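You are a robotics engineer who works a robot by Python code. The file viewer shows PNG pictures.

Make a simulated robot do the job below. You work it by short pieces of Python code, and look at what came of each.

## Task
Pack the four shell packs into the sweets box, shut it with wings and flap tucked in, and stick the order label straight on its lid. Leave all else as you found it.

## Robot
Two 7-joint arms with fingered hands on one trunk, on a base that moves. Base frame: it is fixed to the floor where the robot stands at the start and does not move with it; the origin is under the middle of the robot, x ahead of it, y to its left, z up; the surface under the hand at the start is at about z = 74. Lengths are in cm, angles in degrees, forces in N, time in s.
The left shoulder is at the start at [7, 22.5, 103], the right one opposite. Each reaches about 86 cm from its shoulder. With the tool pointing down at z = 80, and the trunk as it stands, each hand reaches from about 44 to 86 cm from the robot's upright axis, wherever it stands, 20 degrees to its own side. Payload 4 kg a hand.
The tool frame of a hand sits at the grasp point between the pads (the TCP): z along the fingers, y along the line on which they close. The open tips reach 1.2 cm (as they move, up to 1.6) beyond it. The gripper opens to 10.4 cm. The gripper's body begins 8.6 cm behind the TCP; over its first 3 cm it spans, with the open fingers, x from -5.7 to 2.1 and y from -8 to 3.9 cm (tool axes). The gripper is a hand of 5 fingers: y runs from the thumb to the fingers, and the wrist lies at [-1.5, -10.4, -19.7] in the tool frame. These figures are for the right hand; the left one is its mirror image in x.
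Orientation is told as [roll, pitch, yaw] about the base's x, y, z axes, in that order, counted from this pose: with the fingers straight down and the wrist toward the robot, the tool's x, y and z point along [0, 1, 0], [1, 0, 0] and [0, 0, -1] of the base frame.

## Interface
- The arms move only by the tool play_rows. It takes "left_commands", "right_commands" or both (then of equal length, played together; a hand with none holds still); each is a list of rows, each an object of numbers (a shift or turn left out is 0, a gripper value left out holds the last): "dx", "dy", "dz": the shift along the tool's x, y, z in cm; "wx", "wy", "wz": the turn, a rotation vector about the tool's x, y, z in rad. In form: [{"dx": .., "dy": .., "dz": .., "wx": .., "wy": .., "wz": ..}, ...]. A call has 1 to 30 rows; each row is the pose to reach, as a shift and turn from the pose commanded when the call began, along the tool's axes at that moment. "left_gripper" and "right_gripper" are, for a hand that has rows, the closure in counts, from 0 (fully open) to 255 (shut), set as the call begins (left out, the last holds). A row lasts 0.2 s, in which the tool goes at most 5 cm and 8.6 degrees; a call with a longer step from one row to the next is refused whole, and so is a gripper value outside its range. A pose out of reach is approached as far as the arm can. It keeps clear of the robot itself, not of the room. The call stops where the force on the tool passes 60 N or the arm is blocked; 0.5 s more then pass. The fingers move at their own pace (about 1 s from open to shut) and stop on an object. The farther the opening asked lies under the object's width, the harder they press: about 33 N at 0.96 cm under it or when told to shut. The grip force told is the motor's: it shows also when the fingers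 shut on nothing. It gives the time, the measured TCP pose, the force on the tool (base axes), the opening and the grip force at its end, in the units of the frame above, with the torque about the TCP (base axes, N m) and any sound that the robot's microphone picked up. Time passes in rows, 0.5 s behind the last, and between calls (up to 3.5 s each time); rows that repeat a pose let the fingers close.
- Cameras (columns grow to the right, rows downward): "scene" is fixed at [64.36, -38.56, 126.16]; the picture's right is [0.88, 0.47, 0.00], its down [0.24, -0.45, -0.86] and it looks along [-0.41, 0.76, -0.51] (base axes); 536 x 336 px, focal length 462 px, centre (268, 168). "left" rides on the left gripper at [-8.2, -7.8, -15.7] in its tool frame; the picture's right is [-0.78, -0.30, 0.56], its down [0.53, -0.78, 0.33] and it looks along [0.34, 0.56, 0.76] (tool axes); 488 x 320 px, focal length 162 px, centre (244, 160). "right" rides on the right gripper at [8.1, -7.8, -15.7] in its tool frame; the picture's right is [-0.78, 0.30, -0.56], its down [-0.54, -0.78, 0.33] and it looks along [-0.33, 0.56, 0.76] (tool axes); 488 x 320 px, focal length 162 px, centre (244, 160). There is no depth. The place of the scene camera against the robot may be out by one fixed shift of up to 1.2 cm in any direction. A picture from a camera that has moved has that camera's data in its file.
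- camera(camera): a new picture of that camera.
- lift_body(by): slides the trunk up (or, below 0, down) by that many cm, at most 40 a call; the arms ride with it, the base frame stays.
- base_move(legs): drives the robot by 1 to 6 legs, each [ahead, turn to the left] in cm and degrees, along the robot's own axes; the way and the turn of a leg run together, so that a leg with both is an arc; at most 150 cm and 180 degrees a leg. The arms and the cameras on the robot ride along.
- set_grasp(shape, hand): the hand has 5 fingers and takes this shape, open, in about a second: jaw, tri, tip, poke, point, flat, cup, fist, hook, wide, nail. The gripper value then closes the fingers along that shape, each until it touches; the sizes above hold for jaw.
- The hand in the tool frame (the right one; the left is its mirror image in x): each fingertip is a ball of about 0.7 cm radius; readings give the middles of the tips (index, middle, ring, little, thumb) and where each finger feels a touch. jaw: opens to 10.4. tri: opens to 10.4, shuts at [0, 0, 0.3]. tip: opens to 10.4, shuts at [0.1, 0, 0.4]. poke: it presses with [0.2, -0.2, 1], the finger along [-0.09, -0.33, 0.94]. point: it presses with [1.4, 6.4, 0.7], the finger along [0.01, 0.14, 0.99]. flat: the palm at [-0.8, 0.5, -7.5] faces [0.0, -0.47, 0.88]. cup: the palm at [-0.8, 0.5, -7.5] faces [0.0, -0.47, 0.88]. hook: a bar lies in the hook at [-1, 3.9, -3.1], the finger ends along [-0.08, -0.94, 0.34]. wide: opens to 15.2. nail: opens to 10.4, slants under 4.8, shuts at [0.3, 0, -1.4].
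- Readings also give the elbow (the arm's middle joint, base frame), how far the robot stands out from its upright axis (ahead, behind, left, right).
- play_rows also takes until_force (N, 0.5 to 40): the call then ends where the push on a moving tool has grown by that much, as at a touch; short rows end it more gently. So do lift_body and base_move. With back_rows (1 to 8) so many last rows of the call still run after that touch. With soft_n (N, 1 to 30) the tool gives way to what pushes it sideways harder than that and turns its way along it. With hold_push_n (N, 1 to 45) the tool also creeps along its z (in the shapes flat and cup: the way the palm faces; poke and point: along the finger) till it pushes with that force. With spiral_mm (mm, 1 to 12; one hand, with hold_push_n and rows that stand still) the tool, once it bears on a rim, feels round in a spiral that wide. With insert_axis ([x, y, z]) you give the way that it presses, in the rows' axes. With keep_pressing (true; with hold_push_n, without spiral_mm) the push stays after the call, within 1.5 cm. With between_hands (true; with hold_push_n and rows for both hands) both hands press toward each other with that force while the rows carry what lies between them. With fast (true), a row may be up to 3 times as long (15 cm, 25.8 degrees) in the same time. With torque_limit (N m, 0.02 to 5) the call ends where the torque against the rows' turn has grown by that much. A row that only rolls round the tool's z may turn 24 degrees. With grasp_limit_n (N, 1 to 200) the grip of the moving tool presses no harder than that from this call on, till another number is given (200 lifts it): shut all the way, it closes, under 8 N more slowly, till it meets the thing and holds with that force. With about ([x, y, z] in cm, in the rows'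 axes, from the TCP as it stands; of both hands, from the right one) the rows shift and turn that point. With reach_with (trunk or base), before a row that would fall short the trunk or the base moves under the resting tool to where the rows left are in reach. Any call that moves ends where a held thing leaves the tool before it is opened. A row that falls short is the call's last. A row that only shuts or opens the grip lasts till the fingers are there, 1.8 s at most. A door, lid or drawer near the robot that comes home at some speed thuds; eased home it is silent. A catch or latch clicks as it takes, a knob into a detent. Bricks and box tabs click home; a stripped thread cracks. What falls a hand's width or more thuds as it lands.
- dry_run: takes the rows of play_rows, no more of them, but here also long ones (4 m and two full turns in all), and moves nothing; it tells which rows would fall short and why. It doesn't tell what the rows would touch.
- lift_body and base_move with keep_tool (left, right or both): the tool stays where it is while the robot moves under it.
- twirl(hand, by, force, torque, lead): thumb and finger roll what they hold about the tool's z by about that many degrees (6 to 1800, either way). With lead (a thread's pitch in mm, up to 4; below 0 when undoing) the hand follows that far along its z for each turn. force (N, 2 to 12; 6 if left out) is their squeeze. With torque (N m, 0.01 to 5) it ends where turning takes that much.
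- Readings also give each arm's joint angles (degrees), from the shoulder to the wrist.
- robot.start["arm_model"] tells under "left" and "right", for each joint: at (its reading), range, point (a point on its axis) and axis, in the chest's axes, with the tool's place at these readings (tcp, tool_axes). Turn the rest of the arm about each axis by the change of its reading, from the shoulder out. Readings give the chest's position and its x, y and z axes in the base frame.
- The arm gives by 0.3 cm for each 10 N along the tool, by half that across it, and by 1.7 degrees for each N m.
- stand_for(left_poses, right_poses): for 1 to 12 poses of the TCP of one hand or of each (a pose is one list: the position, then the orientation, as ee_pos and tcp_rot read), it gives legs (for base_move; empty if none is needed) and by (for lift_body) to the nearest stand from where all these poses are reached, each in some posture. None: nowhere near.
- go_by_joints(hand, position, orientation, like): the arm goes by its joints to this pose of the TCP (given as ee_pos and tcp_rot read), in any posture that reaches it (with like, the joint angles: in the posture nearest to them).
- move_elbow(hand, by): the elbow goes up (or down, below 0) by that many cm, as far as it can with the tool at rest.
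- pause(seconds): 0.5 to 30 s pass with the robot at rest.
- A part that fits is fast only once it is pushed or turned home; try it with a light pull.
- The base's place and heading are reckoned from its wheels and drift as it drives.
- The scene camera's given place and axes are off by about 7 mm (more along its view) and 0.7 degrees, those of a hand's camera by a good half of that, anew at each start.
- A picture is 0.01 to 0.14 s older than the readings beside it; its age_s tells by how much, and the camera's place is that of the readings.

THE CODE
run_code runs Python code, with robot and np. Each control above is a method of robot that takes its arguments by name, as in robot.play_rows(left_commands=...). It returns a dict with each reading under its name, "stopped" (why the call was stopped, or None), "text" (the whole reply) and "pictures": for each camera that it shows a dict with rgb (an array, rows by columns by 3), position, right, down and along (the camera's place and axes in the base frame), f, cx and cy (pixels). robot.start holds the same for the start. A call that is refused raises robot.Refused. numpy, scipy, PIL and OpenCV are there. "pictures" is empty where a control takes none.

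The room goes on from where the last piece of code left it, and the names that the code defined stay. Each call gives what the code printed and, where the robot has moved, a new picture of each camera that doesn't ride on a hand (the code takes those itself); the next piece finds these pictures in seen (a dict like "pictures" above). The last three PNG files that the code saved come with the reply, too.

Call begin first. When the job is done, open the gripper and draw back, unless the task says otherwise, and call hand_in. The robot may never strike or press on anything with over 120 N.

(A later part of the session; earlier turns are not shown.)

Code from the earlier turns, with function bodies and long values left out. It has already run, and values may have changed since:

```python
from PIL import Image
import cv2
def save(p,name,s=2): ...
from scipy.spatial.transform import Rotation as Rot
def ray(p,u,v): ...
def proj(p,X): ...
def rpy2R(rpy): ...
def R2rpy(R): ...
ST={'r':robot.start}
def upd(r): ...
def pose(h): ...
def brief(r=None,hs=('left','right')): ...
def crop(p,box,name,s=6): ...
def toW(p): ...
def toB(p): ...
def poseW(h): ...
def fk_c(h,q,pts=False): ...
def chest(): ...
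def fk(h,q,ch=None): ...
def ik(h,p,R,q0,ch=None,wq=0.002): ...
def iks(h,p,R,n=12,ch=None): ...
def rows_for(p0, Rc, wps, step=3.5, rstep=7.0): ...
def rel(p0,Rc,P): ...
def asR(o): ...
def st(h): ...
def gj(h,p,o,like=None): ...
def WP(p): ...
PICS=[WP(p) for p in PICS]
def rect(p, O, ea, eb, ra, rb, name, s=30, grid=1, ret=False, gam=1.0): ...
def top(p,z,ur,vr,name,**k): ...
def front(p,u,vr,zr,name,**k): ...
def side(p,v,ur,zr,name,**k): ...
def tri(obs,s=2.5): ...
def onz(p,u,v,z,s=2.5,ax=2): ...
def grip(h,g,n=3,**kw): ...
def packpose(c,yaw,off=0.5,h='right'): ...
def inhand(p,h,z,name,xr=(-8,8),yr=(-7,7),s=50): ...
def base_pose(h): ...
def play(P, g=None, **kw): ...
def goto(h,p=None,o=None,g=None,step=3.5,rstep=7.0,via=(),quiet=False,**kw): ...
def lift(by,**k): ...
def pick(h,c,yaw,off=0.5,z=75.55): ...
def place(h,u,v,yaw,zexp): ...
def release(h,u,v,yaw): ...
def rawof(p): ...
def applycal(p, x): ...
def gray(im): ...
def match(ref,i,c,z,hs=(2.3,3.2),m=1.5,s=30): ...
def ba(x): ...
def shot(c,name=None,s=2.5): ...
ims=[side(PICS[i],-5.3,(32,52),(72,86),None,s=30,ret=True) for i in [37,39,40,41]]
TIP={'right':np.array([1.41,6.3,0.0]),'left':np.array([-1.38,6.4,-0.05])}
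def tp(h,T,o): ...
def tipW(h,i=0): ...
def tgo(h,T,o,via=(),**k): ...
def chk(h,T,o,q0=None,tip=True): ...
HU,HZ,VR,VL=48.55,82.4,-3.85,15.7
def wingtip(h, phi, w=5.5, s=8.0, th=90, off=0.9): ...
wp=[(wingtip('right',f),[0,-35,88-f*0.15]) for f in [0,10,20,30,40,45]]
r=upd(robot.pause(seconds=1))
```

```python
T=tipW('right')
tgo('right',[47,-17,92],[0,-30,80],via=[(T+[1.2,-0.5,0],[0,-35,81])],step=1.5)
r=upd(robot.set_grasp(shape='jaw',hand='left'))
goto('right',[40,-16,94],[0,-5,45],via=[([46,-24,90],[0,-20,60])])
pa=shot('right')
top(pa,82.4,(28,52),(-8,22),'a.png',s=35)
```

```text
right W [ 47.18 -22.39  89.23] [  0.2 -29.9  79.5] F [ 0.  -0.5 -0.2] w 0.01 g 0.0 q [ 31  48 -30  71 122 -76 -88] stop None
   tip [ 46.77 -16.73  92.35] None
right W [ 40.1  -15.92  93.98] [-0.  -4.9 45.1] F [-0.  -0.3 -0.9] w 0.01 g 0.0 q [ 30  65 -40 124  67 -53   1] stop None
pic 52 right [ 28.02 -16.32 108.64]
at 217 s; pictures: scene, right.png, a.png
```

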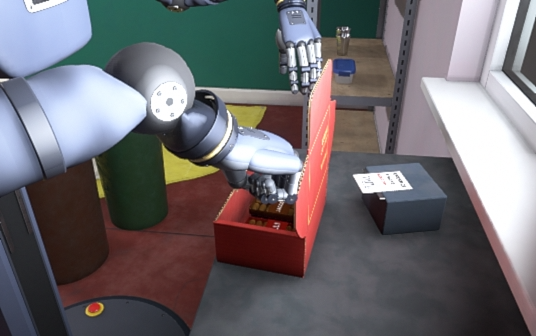

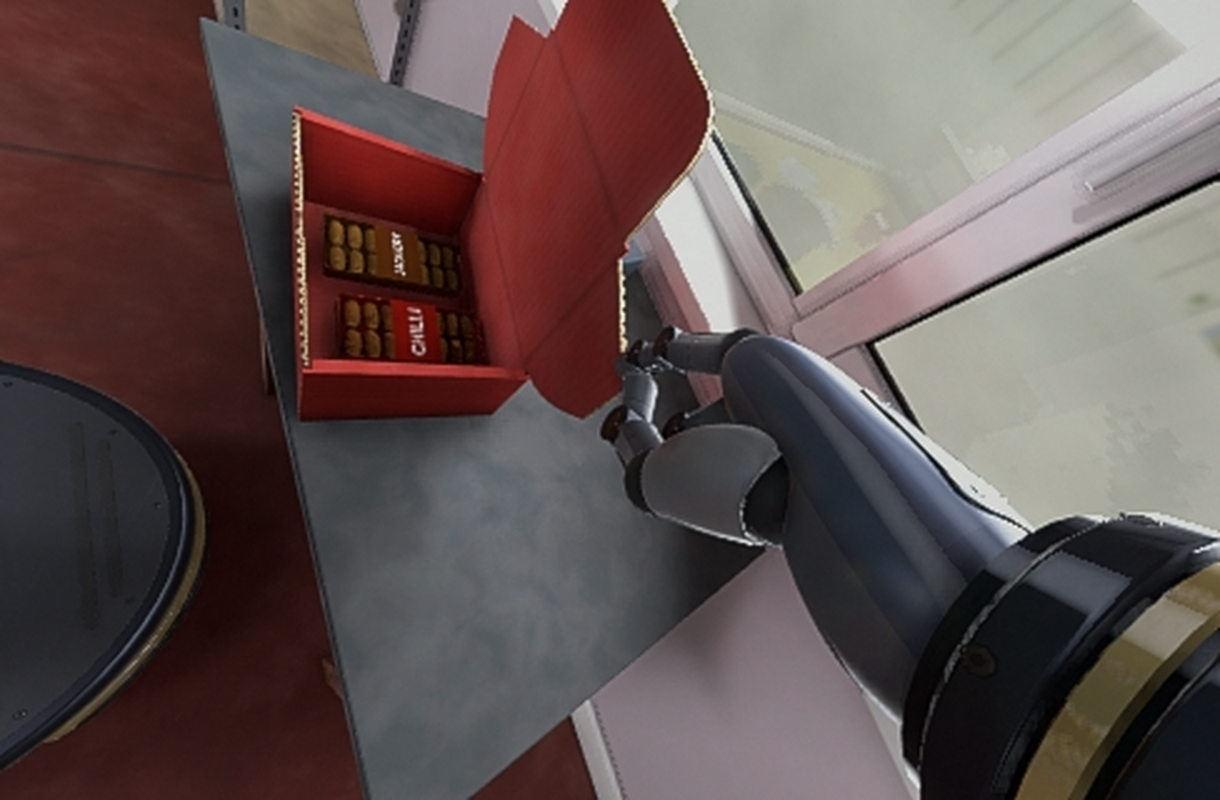

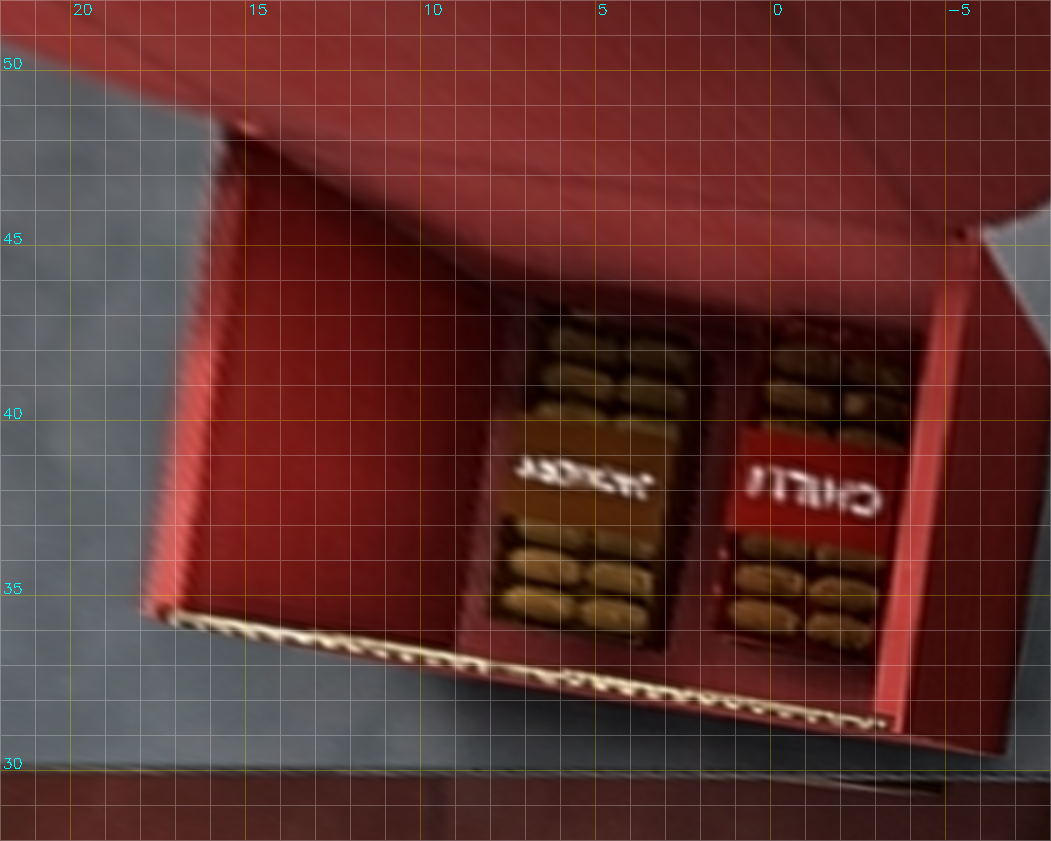

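```python
goto('right',[42,-28,92],[0,-20,65])
chk('left',[32.3,3.5,80.5],[0,0,-8.5],tip=False)
goto('left',[32.35,3.5,87],[0,0,-8.5],via=[([34,22,92],[0,0,-30])],g=160)
p=shot('left',False);top(p,82.4,(26,46),(-8,20),'a.png',s=35)
shot('right')
```

```text
right W [ 42.03 -27.92  91.93] [  0.2 -19.8  64.6] F [-0.9  0.2 -0.3] w 0.01 g 0.0 q [ 16  71 -28  94 126 -55 -75] stop None
left [32.3, 3.5, 80.5] [0, 0, -8.5] [ -1.   4. -47. 117. -21. -84.  37.] 0.0 elbow [ 3. 29. 90.] wrist [ 22.   7. 100.]
left W [32.29  3.48 87.04] [ 0.   0.  -8.1] F [ 0.9  1.  -0.3] w 3.94 g 0.1 q [  13    8  -56  124  -13 -101   46] stop None
pic 53 left [ 23.72  -3.7  102.72]
pic 54 right [ 29.14 -35.35 104.14]
at 224 s; pictures: scene, a.png, right.png
```

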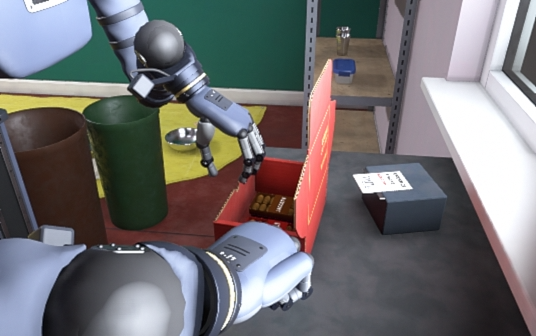

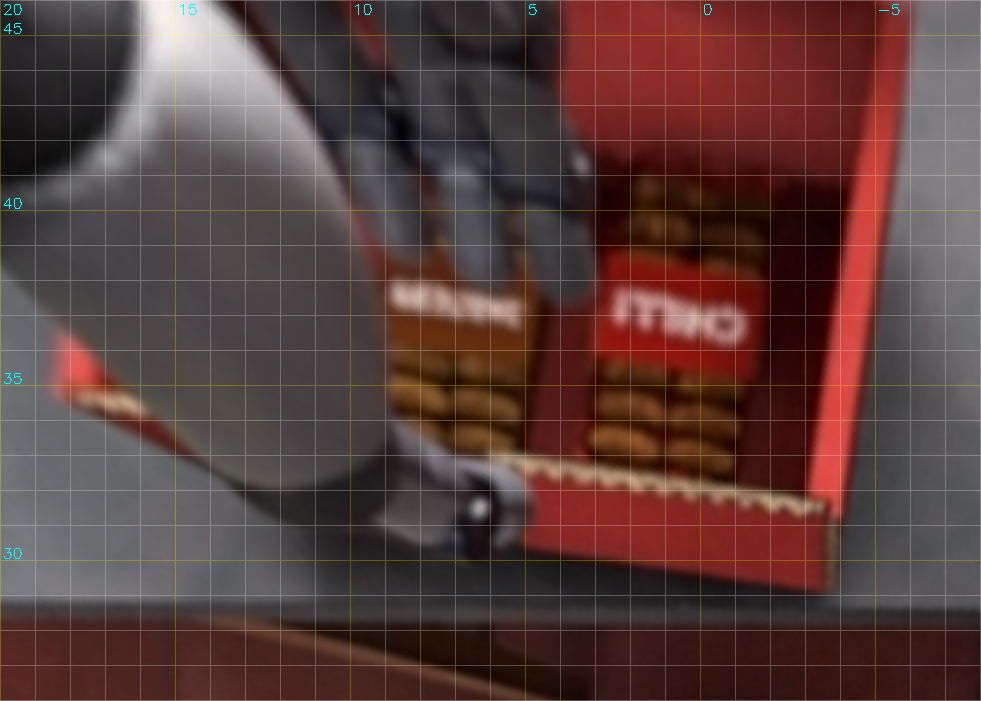

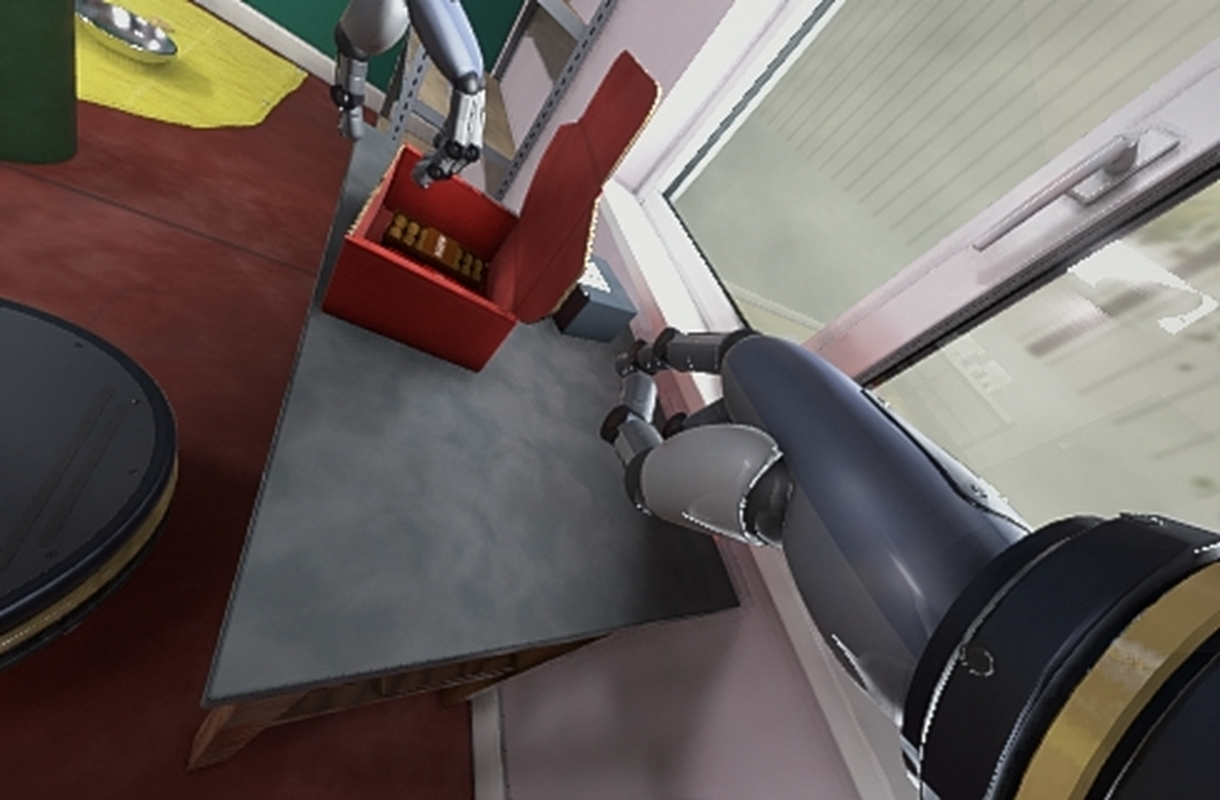

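```python
r=goto('left',[32.45,3.5,80.3],[0,0,-8.5],step=0.7,until_force=3)
if not r['stopped']:
    grip('left',225,n=4)
    r=grip('left',255,n=8,grasp_limit_n=15);st('left');print(r.get('left_touch'),r['left_fingertips'])
    r=goto('left',[35.0,2.0,80.3],[0,0,0],step=0.4,rstep=1.0)
    goto('right',[42,-16,94],[0,-5,50])
    pa=shot('right')
    top(pa,82.4,(28,52),(-8,22),'a.png',s=35)
```

```text
left W [32.56  3.47 80.31] [-0.2 -0.1 -8.3] F [ 0.2 -0.4 -0.3] w 3.94 g 0.1 q [ 10  12 -58 116 -14 -88  51] stop None
left W [32.52  3.44 80.32] [ 0.   0.  -8.6] F [ 0.  -1.4  0.8] w 0.03 g 15.1 q [ 10  12 -58 116 -14 -88  50] stop None
[[-0.61, -0.06, 0.3], [0.94, -0.08, 0.37], [2.74, 0.01, 0.07], [4.32, -0.01, -1.1], [-0.05, -0.41, 0.26]] [[-0.5, 0.49, 0.33], [0.99, 0.54, 0.32], [2.81, 0.54, 0.08], [4.18, 0.54, -1.19], [-0.03, -0.79, 0.3]]
left W [35.01  1.98 80.15] [-0.1  0.1 -0.2] F [-0.7  0.3 -0.3] w 0.04 g 15.4 q [ 12   5 -56 110 -18 -91  55] stop None
right W [ 41.8  -15.82  93.82] [ 0.  -4.9 49.5] F [-0.   0.4 -0.3] w 0.01 g 0.0 q [ 36  64 -45 118  73 -53  -7] stop None
pic 55 right [ 29.81 -17.13 108.82]
at 234 s; pictures: scene, right.png, a.png
```

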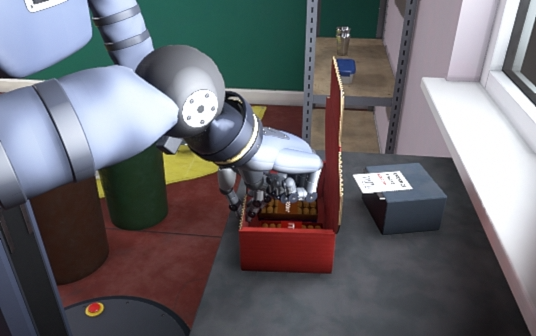

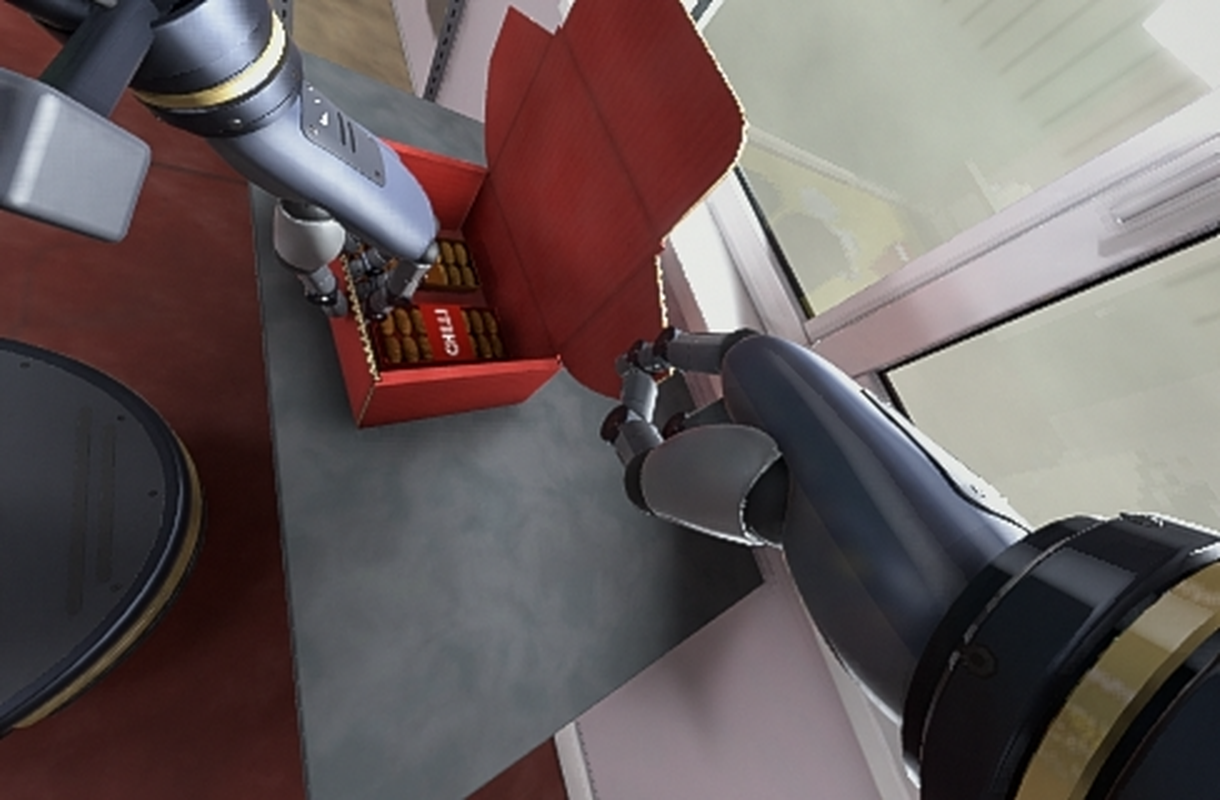

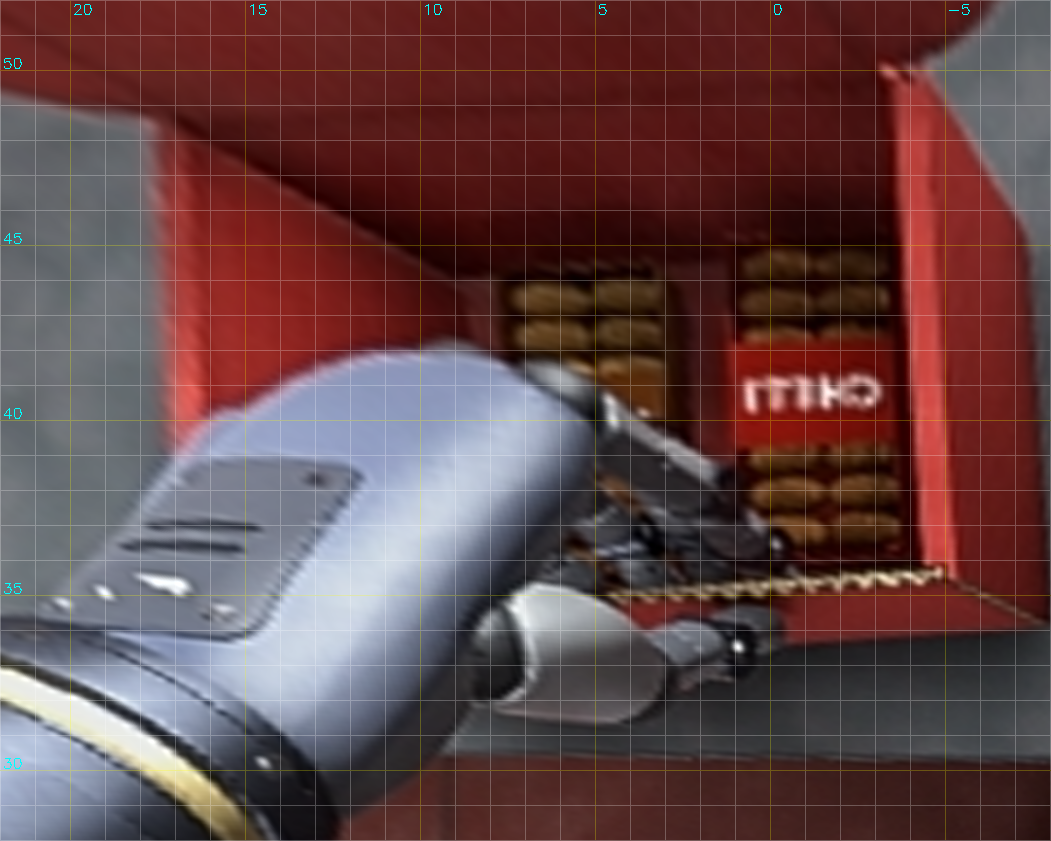

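```python
r=goto('left',[35.0,2.2,80.25],[0,0,-3.7],step=0.4,rstep=0.7)
BX=dict(u=49.2,v=6.0,psi=0.,th=90.,wr=0.,wl=0.,fl=0.)
WING=np.array([(0.35,0),(0.75,1.6),(1.6,3.1),(3.3,5.1),(5.9,6.85),(6.6,7.1),(10.9,7.1),(13.35,0)])
LW,LL,FLL=9.75,14.0,7.5
def b2w(X,B=None):
    B=B or BX;return np.array([B['u'],B['v'],82.4])+np.array(X,float)@Rot.from_euler('z',B['psi'],degrees=True).as_matrix().T
def lidax(th):
    t=np.radians(th);return np.array([-np.cos(t),0,np.sin(t)]),np.array([-np.sin(t),0,-np.cos(t)])
def wingpt(h,phi,w,s,th,off=0.):
    sg=-1 if h=='right' else 1;a,n=lidax(th);e=np.array([0,sg,0.]);f=np.radians(phi)
    d=e*np.cos(f)+n*np.sin(f);m=e*np.sin(f)-n*np.cos(f)
    return e*LW+a*s+d*w+m*off
def flappt(fl,w,v,th,off=0.):
    a,n=lidax(th);f=np.radians(fl);d=a*np.cos(f)+n*np.sin(f);m=a*np.sin(f)-n*np.cos(f)
    return a*LL+d*w+m*off+np.array([0,v,0.])
def lidpt(s,v,th,off=0.):
    a,n=lidax(th);return a*s-n*off+np.array([0,v,0.])
def model(B=None):
    B=B or BX;th=B['th'];M={}
    c=[(0.15,-11.0),(0.15,11.0),(-14.45,11.0),(-14.45,-11.0)]
    M['top']=[(x,y,0) for x,y in c];M['bot']=[(x,y,-8.45) for x,y in c]
    M['inner']=[(-0.15,-10.05,0),(-0.15,10.05,0),(-14.15,10.05,0),(-14.15,-10.05,0)]
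    M['lid']=[lidpt(0,-LW,th),lidpt(0,LW,th),lidpt(LL,LW,th),lidpt(LL,-LW,th)]
    M['wr']=[wingpt('right',B['wr'],w,s,th) for s,w in WING];M['wl']=[wingpt('left',B['wl'],w,s,th) for s,w in WING]
    M['fl']=[flappt(B['fl'],w,v,th) for w,v in [(0,-9.25),(5.7,-9.25),(7,-8.7),(FLL,-7.4),(FLL,7.4),(7,8.7),(5.7,9.25),(0,9.25)]]
    return {k:b2w(v,B) for k,v in M.items()}
def overlay(p,name=None,B=None,s=3,box=None,pts=(),parts=None):
    p=PICS[p] if isinstance(p,int) else p
    im=np.asarray(p['rgb']).astype(np.uint8);im=cv2.resize(im,None,fx=s,fy=s,interpolation=cv2.INTER_CUBIC)
    col=dict(top=(0,255,0),bot=(0,160,0),inner=(0,200,120),lid=(0,255,255),wr=(255,255,0),wl=(255,255,0),fl=(255,0,255))
    allp=[]
    for k,V in model(B).items():
        if parts and k not in parts: continue
        if np.min((V-p['position'])@p['along'])<0.5: continue
        q=np.array([proj(p,x) for x in V])*s;allp.append(q)
        cv2.polylines(im,[(q*16).astype(np.int32)],True,col[k],1,cv2.LINE_AA,4)
    for x in pts:
        q=proj(p,x)*s;cv2.circle(im,(int(q[0]),int(q[1])),4,(0,128,255),-1)
    if box=='auto':
        q=np.vstack(allp);x0,y0=np.maximum(q.min(0)-50,0).astype(int);x1,y1=(q.max(0)+50).astype(int);im=im[y0:y1,x0:x1]
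    if name: Image.fromarray(im).save(name)
    return im
pa=shot('right',False);top(pa,82.4,(28,52),(-8,22),'a.png',s=35)
overlay(pa,'b.png',s=4,box='auto')
ps=shot('scene',False);overlay(ps,'c.png',s=4,box='auto')
```

```text
left W [35.17  2.24 80.32] [-0.1 -0.1 -3.7] F [-0.3  0.2  0.1] w 0.13 g 15.0 q [ 12   7 -56 110 -16 -89  52] stop None
pic 56 right [ 29.81 -17.07 108.85]
pic 57 scene [ 46.78 -58.65 126.16]
at 236 s; pictures: scene, a.png, b.png, c.png
```

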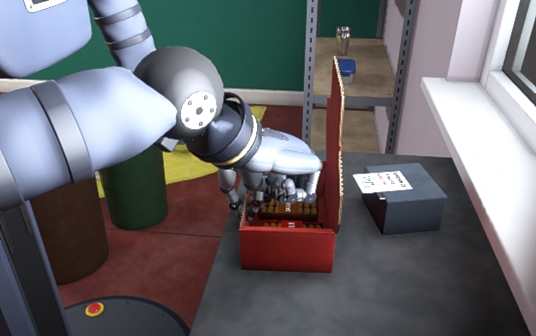

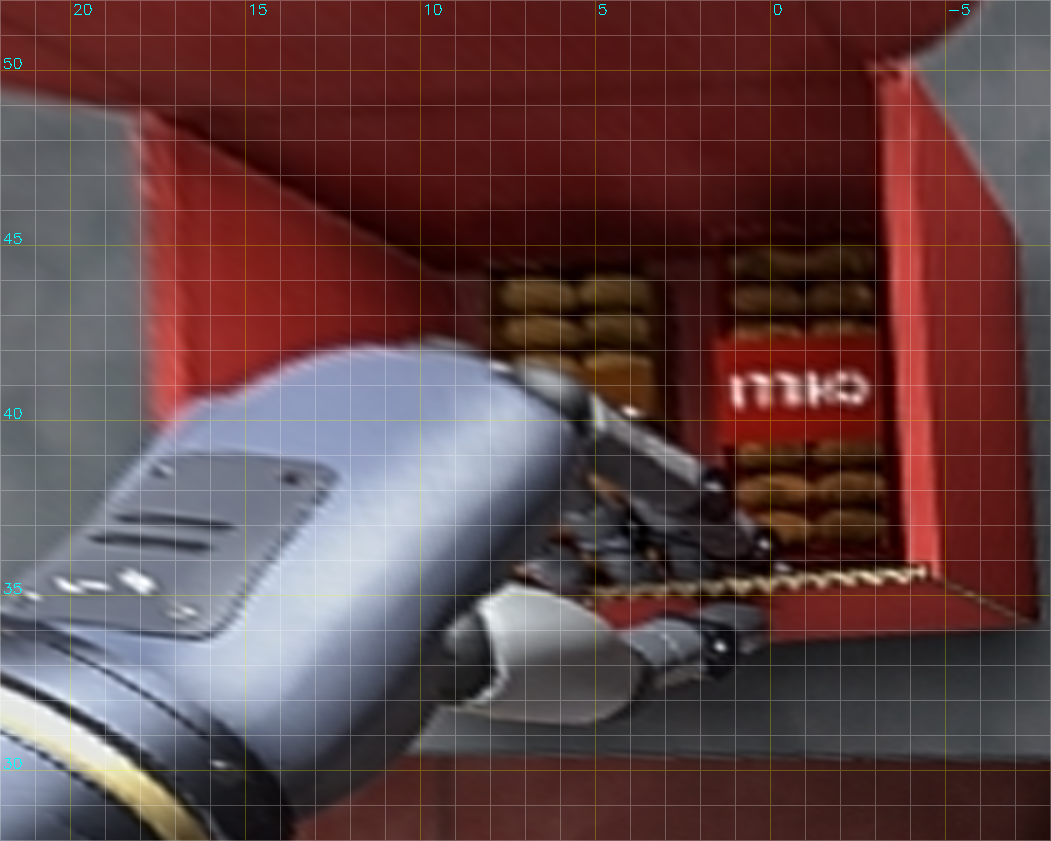

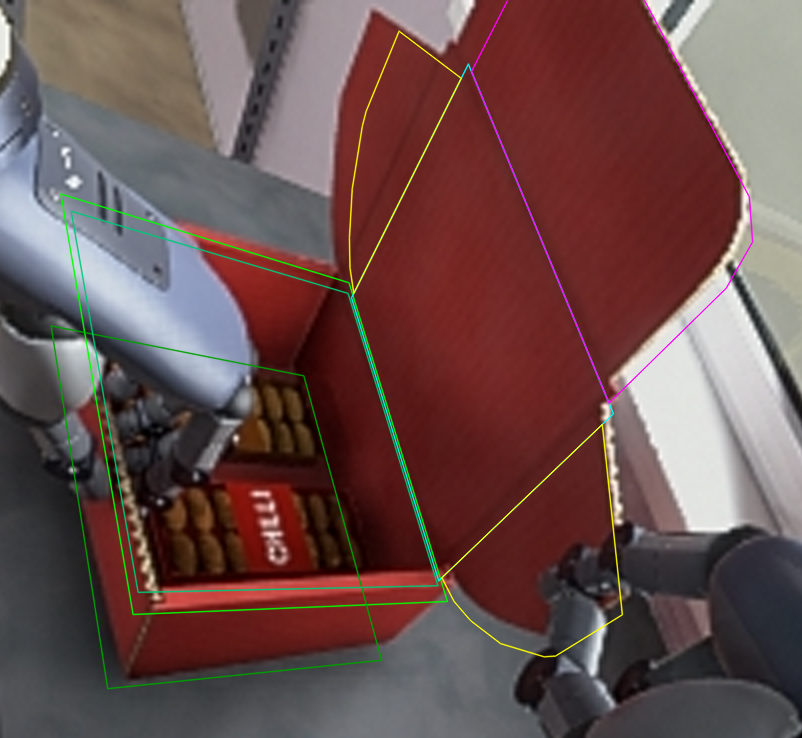

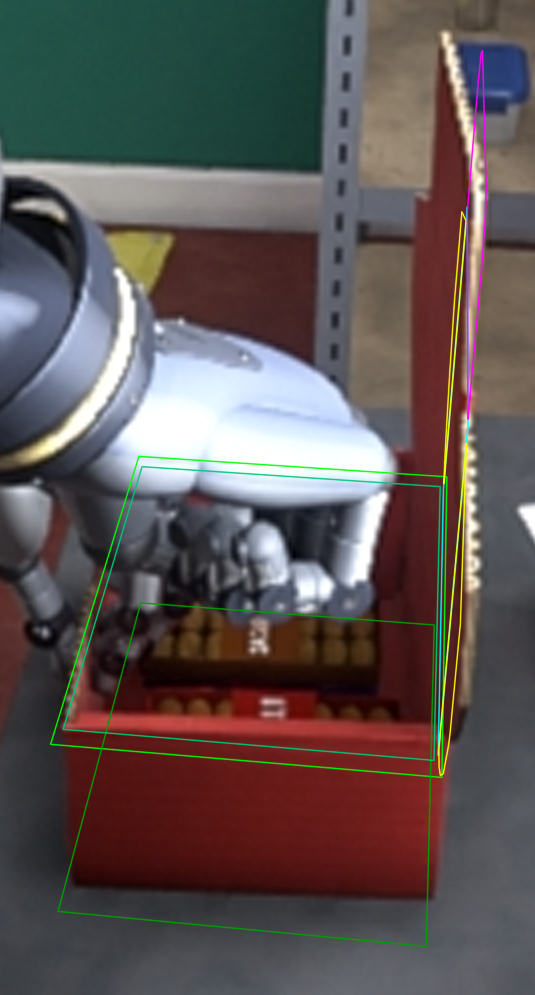

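```python
r=goto('left',[35.0,1.5,80.25],[0,0,-7],step=0.3,rstep=0.7)
r=goto('left',[35.0,1.5,80.25],[0,0,-3],step=0.3,rstep=0.7)
r=goto('left',[35.0,1.5,79.9],[0,0,-3],step=0.1)
r=upd(robot.pause(seconds=1));print(toW(r['left_wrist_force']),r['left_torque'],r.get('left_touch'))
pa=shot('right',False);top(pa,82.4,(28,52),(-8,22),'a.png',s=35)
```

```text
left W [35.15  1.43 80.24] [-0.1 -0.1 -6.8] F [-1.  -0.7  0.8] w 0.17 g 15.3 q [ 12   7 -57 110 -14 -87  50] stop None
left W [35.07  1.34 80.35] [-0.2 -0.2 -3.1] F [ 0.8  0.4 -0.2] w 0.16 g 15.4 q [ 12   6 -56 109 -17 -89  53] stop None
left W [35.14  1.3  80.14] [-0.2 -0.3 -3.1] F [-2.5  0.4  7.2] w 0.16 g 15.3 q [ 12   6 -56 109 -17 -89  53] stop None
[-1.1   1.05  5.2 ] [-0.04, 0.0, -0.01] [[-0.45, 0.17, 0.39], [1.0, -0.07, 0.21], [2.68, -0.3, 0.03], None, [0.09, -0.27, 0.14]]
pic 58 right [ 29.81 -16.93 108.73]
at 240 s; pictures: scene, a.png
```

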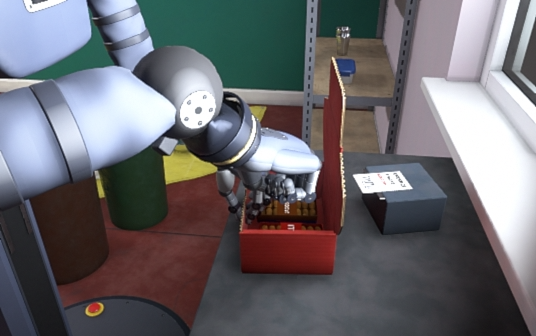

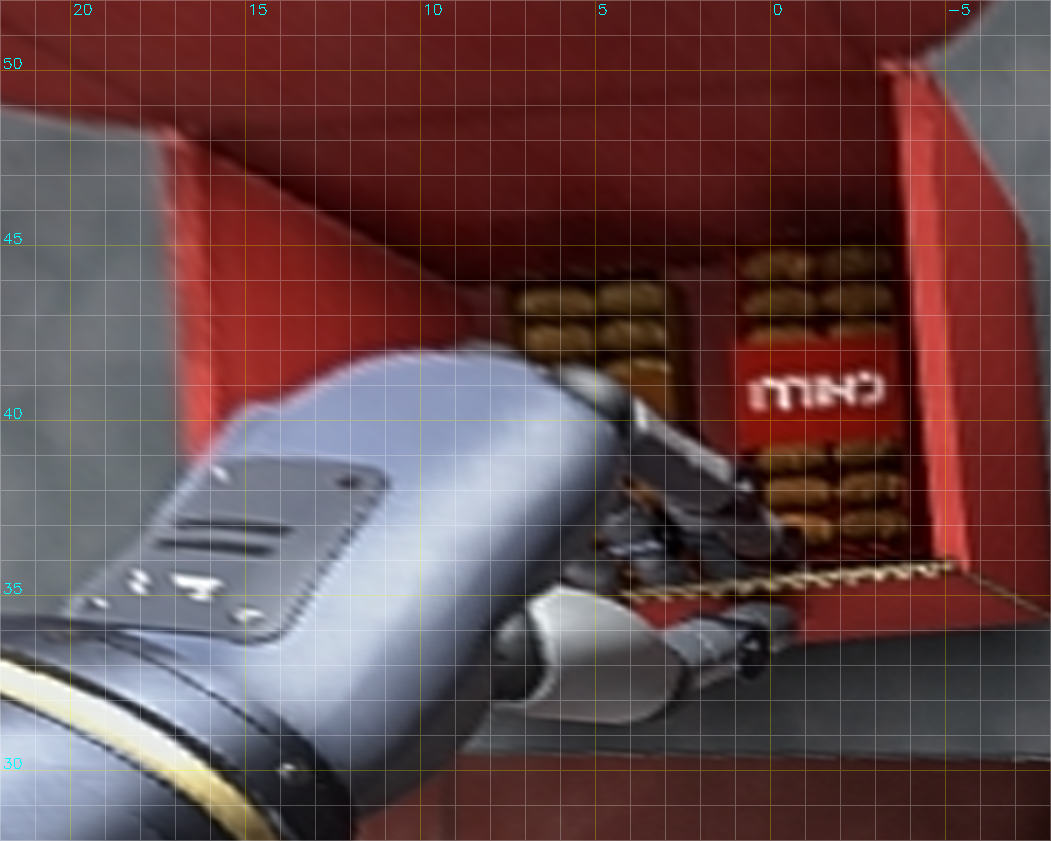

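```python
BX.update(u=49.1,v=6.5,psi=4.9)
overlay(pa,'a.png',s=4,box='auto')
def wt(h,phi,w=5.8,s=7.5,th=90,off=0.9): return b2w(wingpt(h,phi,w,s,th,off))
tgo('right',wt('right',0,off=1.8),[0,-35,92],via=[([44,-18,94],[0,-20,70]),([52,-16,91],[0,-35,90])],step=2)
TIP['right']=np.array(ST['r']['right_fingertips'][0]);print(TIP['right'])
wp=[(wt('right',f),[0,-35,92-f*0.1]) for f in [0,10,20,30,40,45]]
r=tgo('right',*wp[-1],via=wp[:-1],step=0.5,until_force=6)
r=upd(robot.pause(seconds=1));print(toW(r['right_wrist_force']),toW(r['left_wrist_force']),r.get('right_touch'))
pl=shot('left',False);overlay(pl,'b.png',s=3)
ps=shot('scene')
```

```text
right W [ 53.51 -13.81  86.65] [  0.2 -34.9  91.6] F [-0.5 -0.1 -0.1] w 0.01 g 0.1 q [  52   26  -42   34  121  -90 -104] stop None
   tip [51.94 -8.65 90.23] None
[1.43 6.31 0.04]
right W [ 47.92 -13.55  86.33] [  0.4 -34.6  87. ] F [ 3.1 -2.  -0.8] w 9.58 g 0.1 q [ 36  38 -38  64 122 -77 -93] stop None
   tip [46.75 -8.42 89.89] [[1.83, 6.82, 0.47], None, None, None, None]
[ 1.53 -1.32 -0.7 ] [-2.38  0.78  5.8 ] [[1.82, 6.91, 0.57], None, None, None, None]
pic 59 left [27.04 -6.56 95.76]
pic 60 scene [ 46.78 -58.65 126.16]
at 248 s; pictures: scene, a.png, b.png, scene.png
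```

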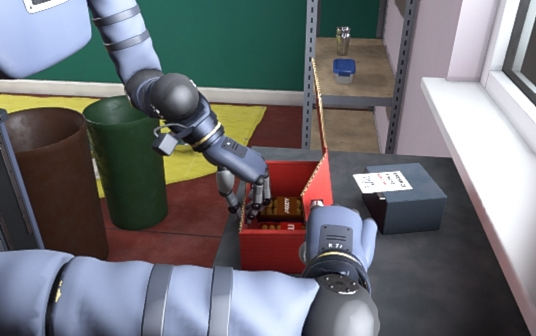

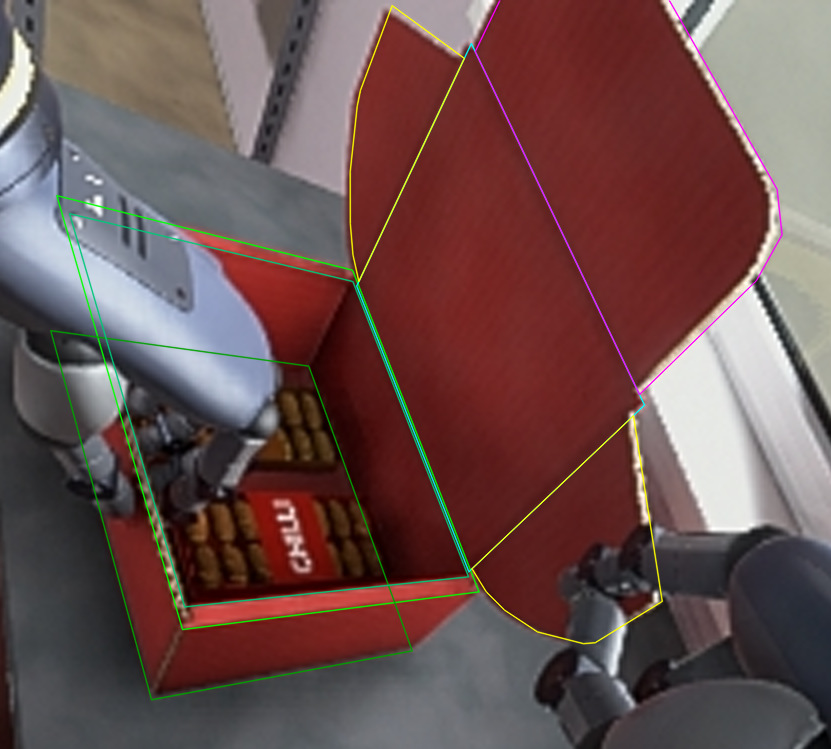

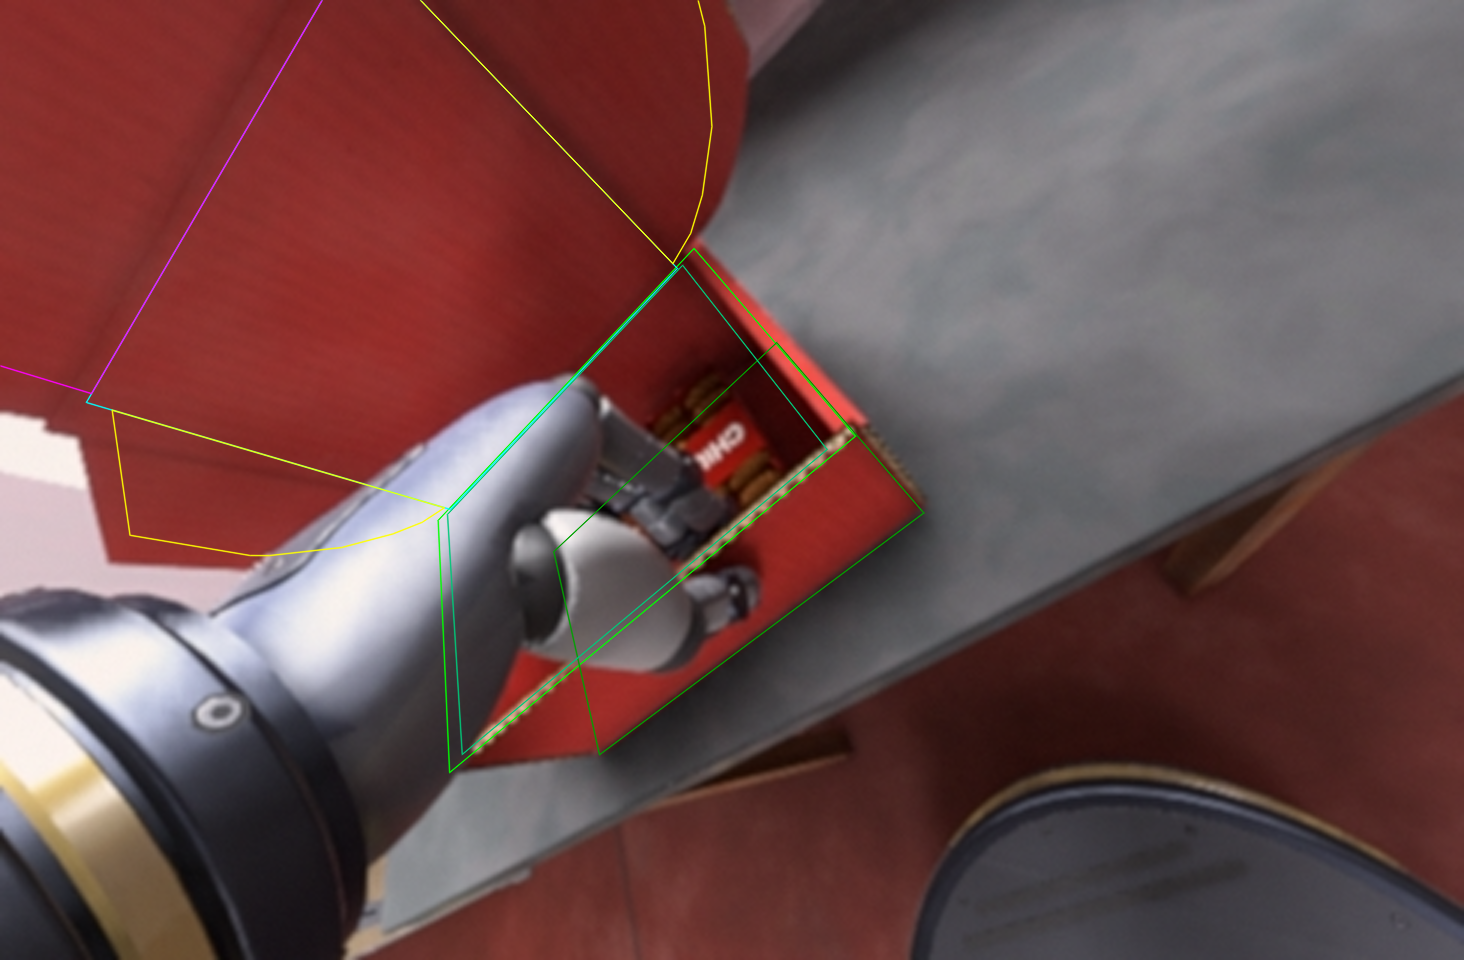

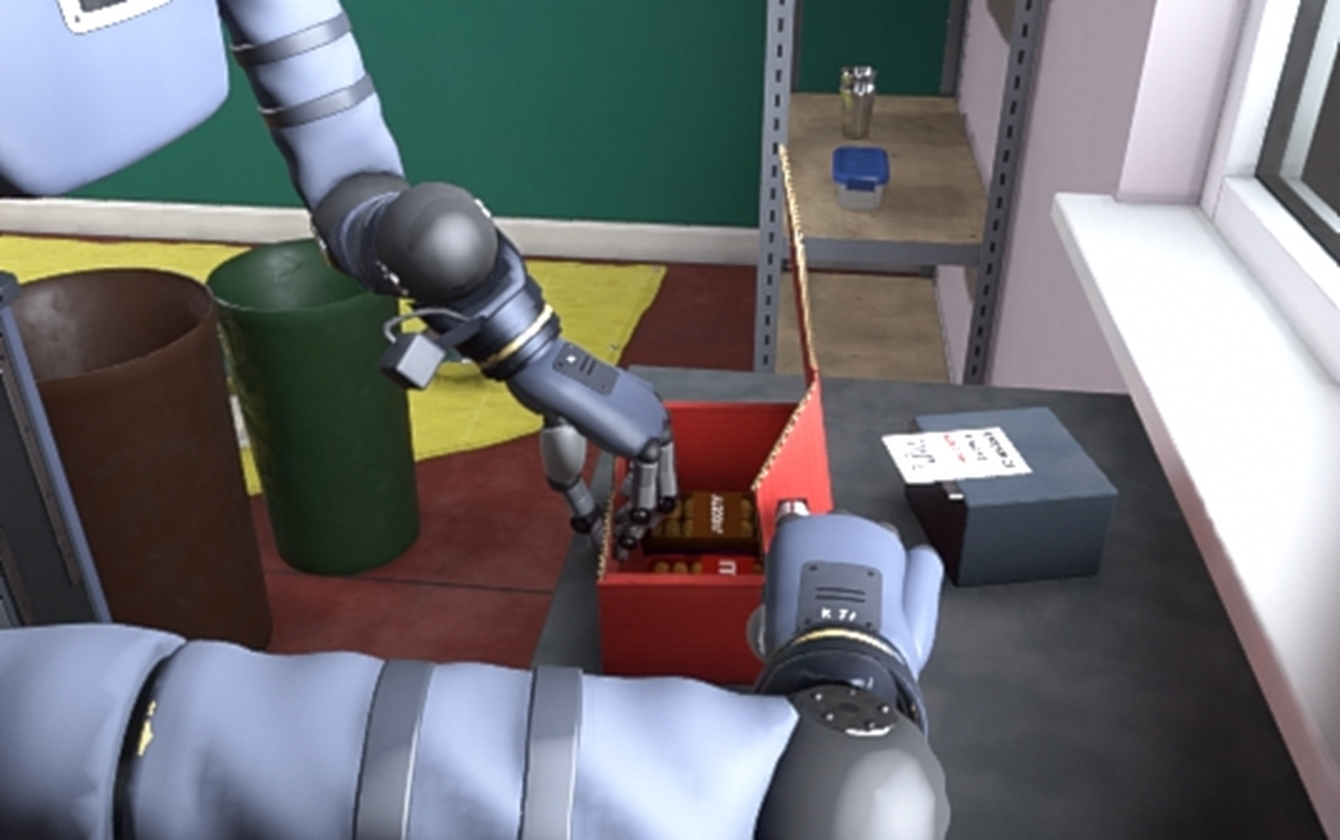

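```python
wp=[(wt('right',f,w=w_),[0,-35,y_]) for f,w_,y_ in [(55,5.8,86),(65,5.7,84),(75,5.6,82),(85,5.4,80),(95,5.2,78),(105,5.1,76),(115,5.0,74),(125,4.9,72)]]
r=tgo('right',*wp[-1],via=wp[:-1],step=0.5,until_force=7)
r=upd(robot.pause(seconds=1));print(toW(r['right_wrist_force']),toW(r['left_wrist_force']),r.get('right_touch'))
pl=shot('left',False);overlay(pl,'b.png',s=2.5,B=dict(BX,wr=125))
pr=shot('right',False);overlay(pr,'a.png',s=2.5,B=dict(BX,wr=125))
ps=shot('scene')
```

```text
right W [44.88 -7.2  86.17] [  0.1 -35.   71.8] F [-0.1 -2.   0.1] w 9.61 g 0.0 q [ 22  43 -38  91 116 -46 -79] stop None
   tip [45.13 -1.88 89.66] [[1.01, 6.81, 0.51], None, None, None, None]
[-0.99 -1.23  0.5 ] [-0.73  1.77  4.7 ] [[1.14, 6.93, 0.56], None, None, None, None]
pic 61 left [27.09 -6.54 95.75]
pic 62 right [ 32.18 -18.63  94.8 ]
pic 63 scene [ 46.78 -58.65 126.16]
at 254 s; pictures: scene, b.png, a.png, scene.png
```

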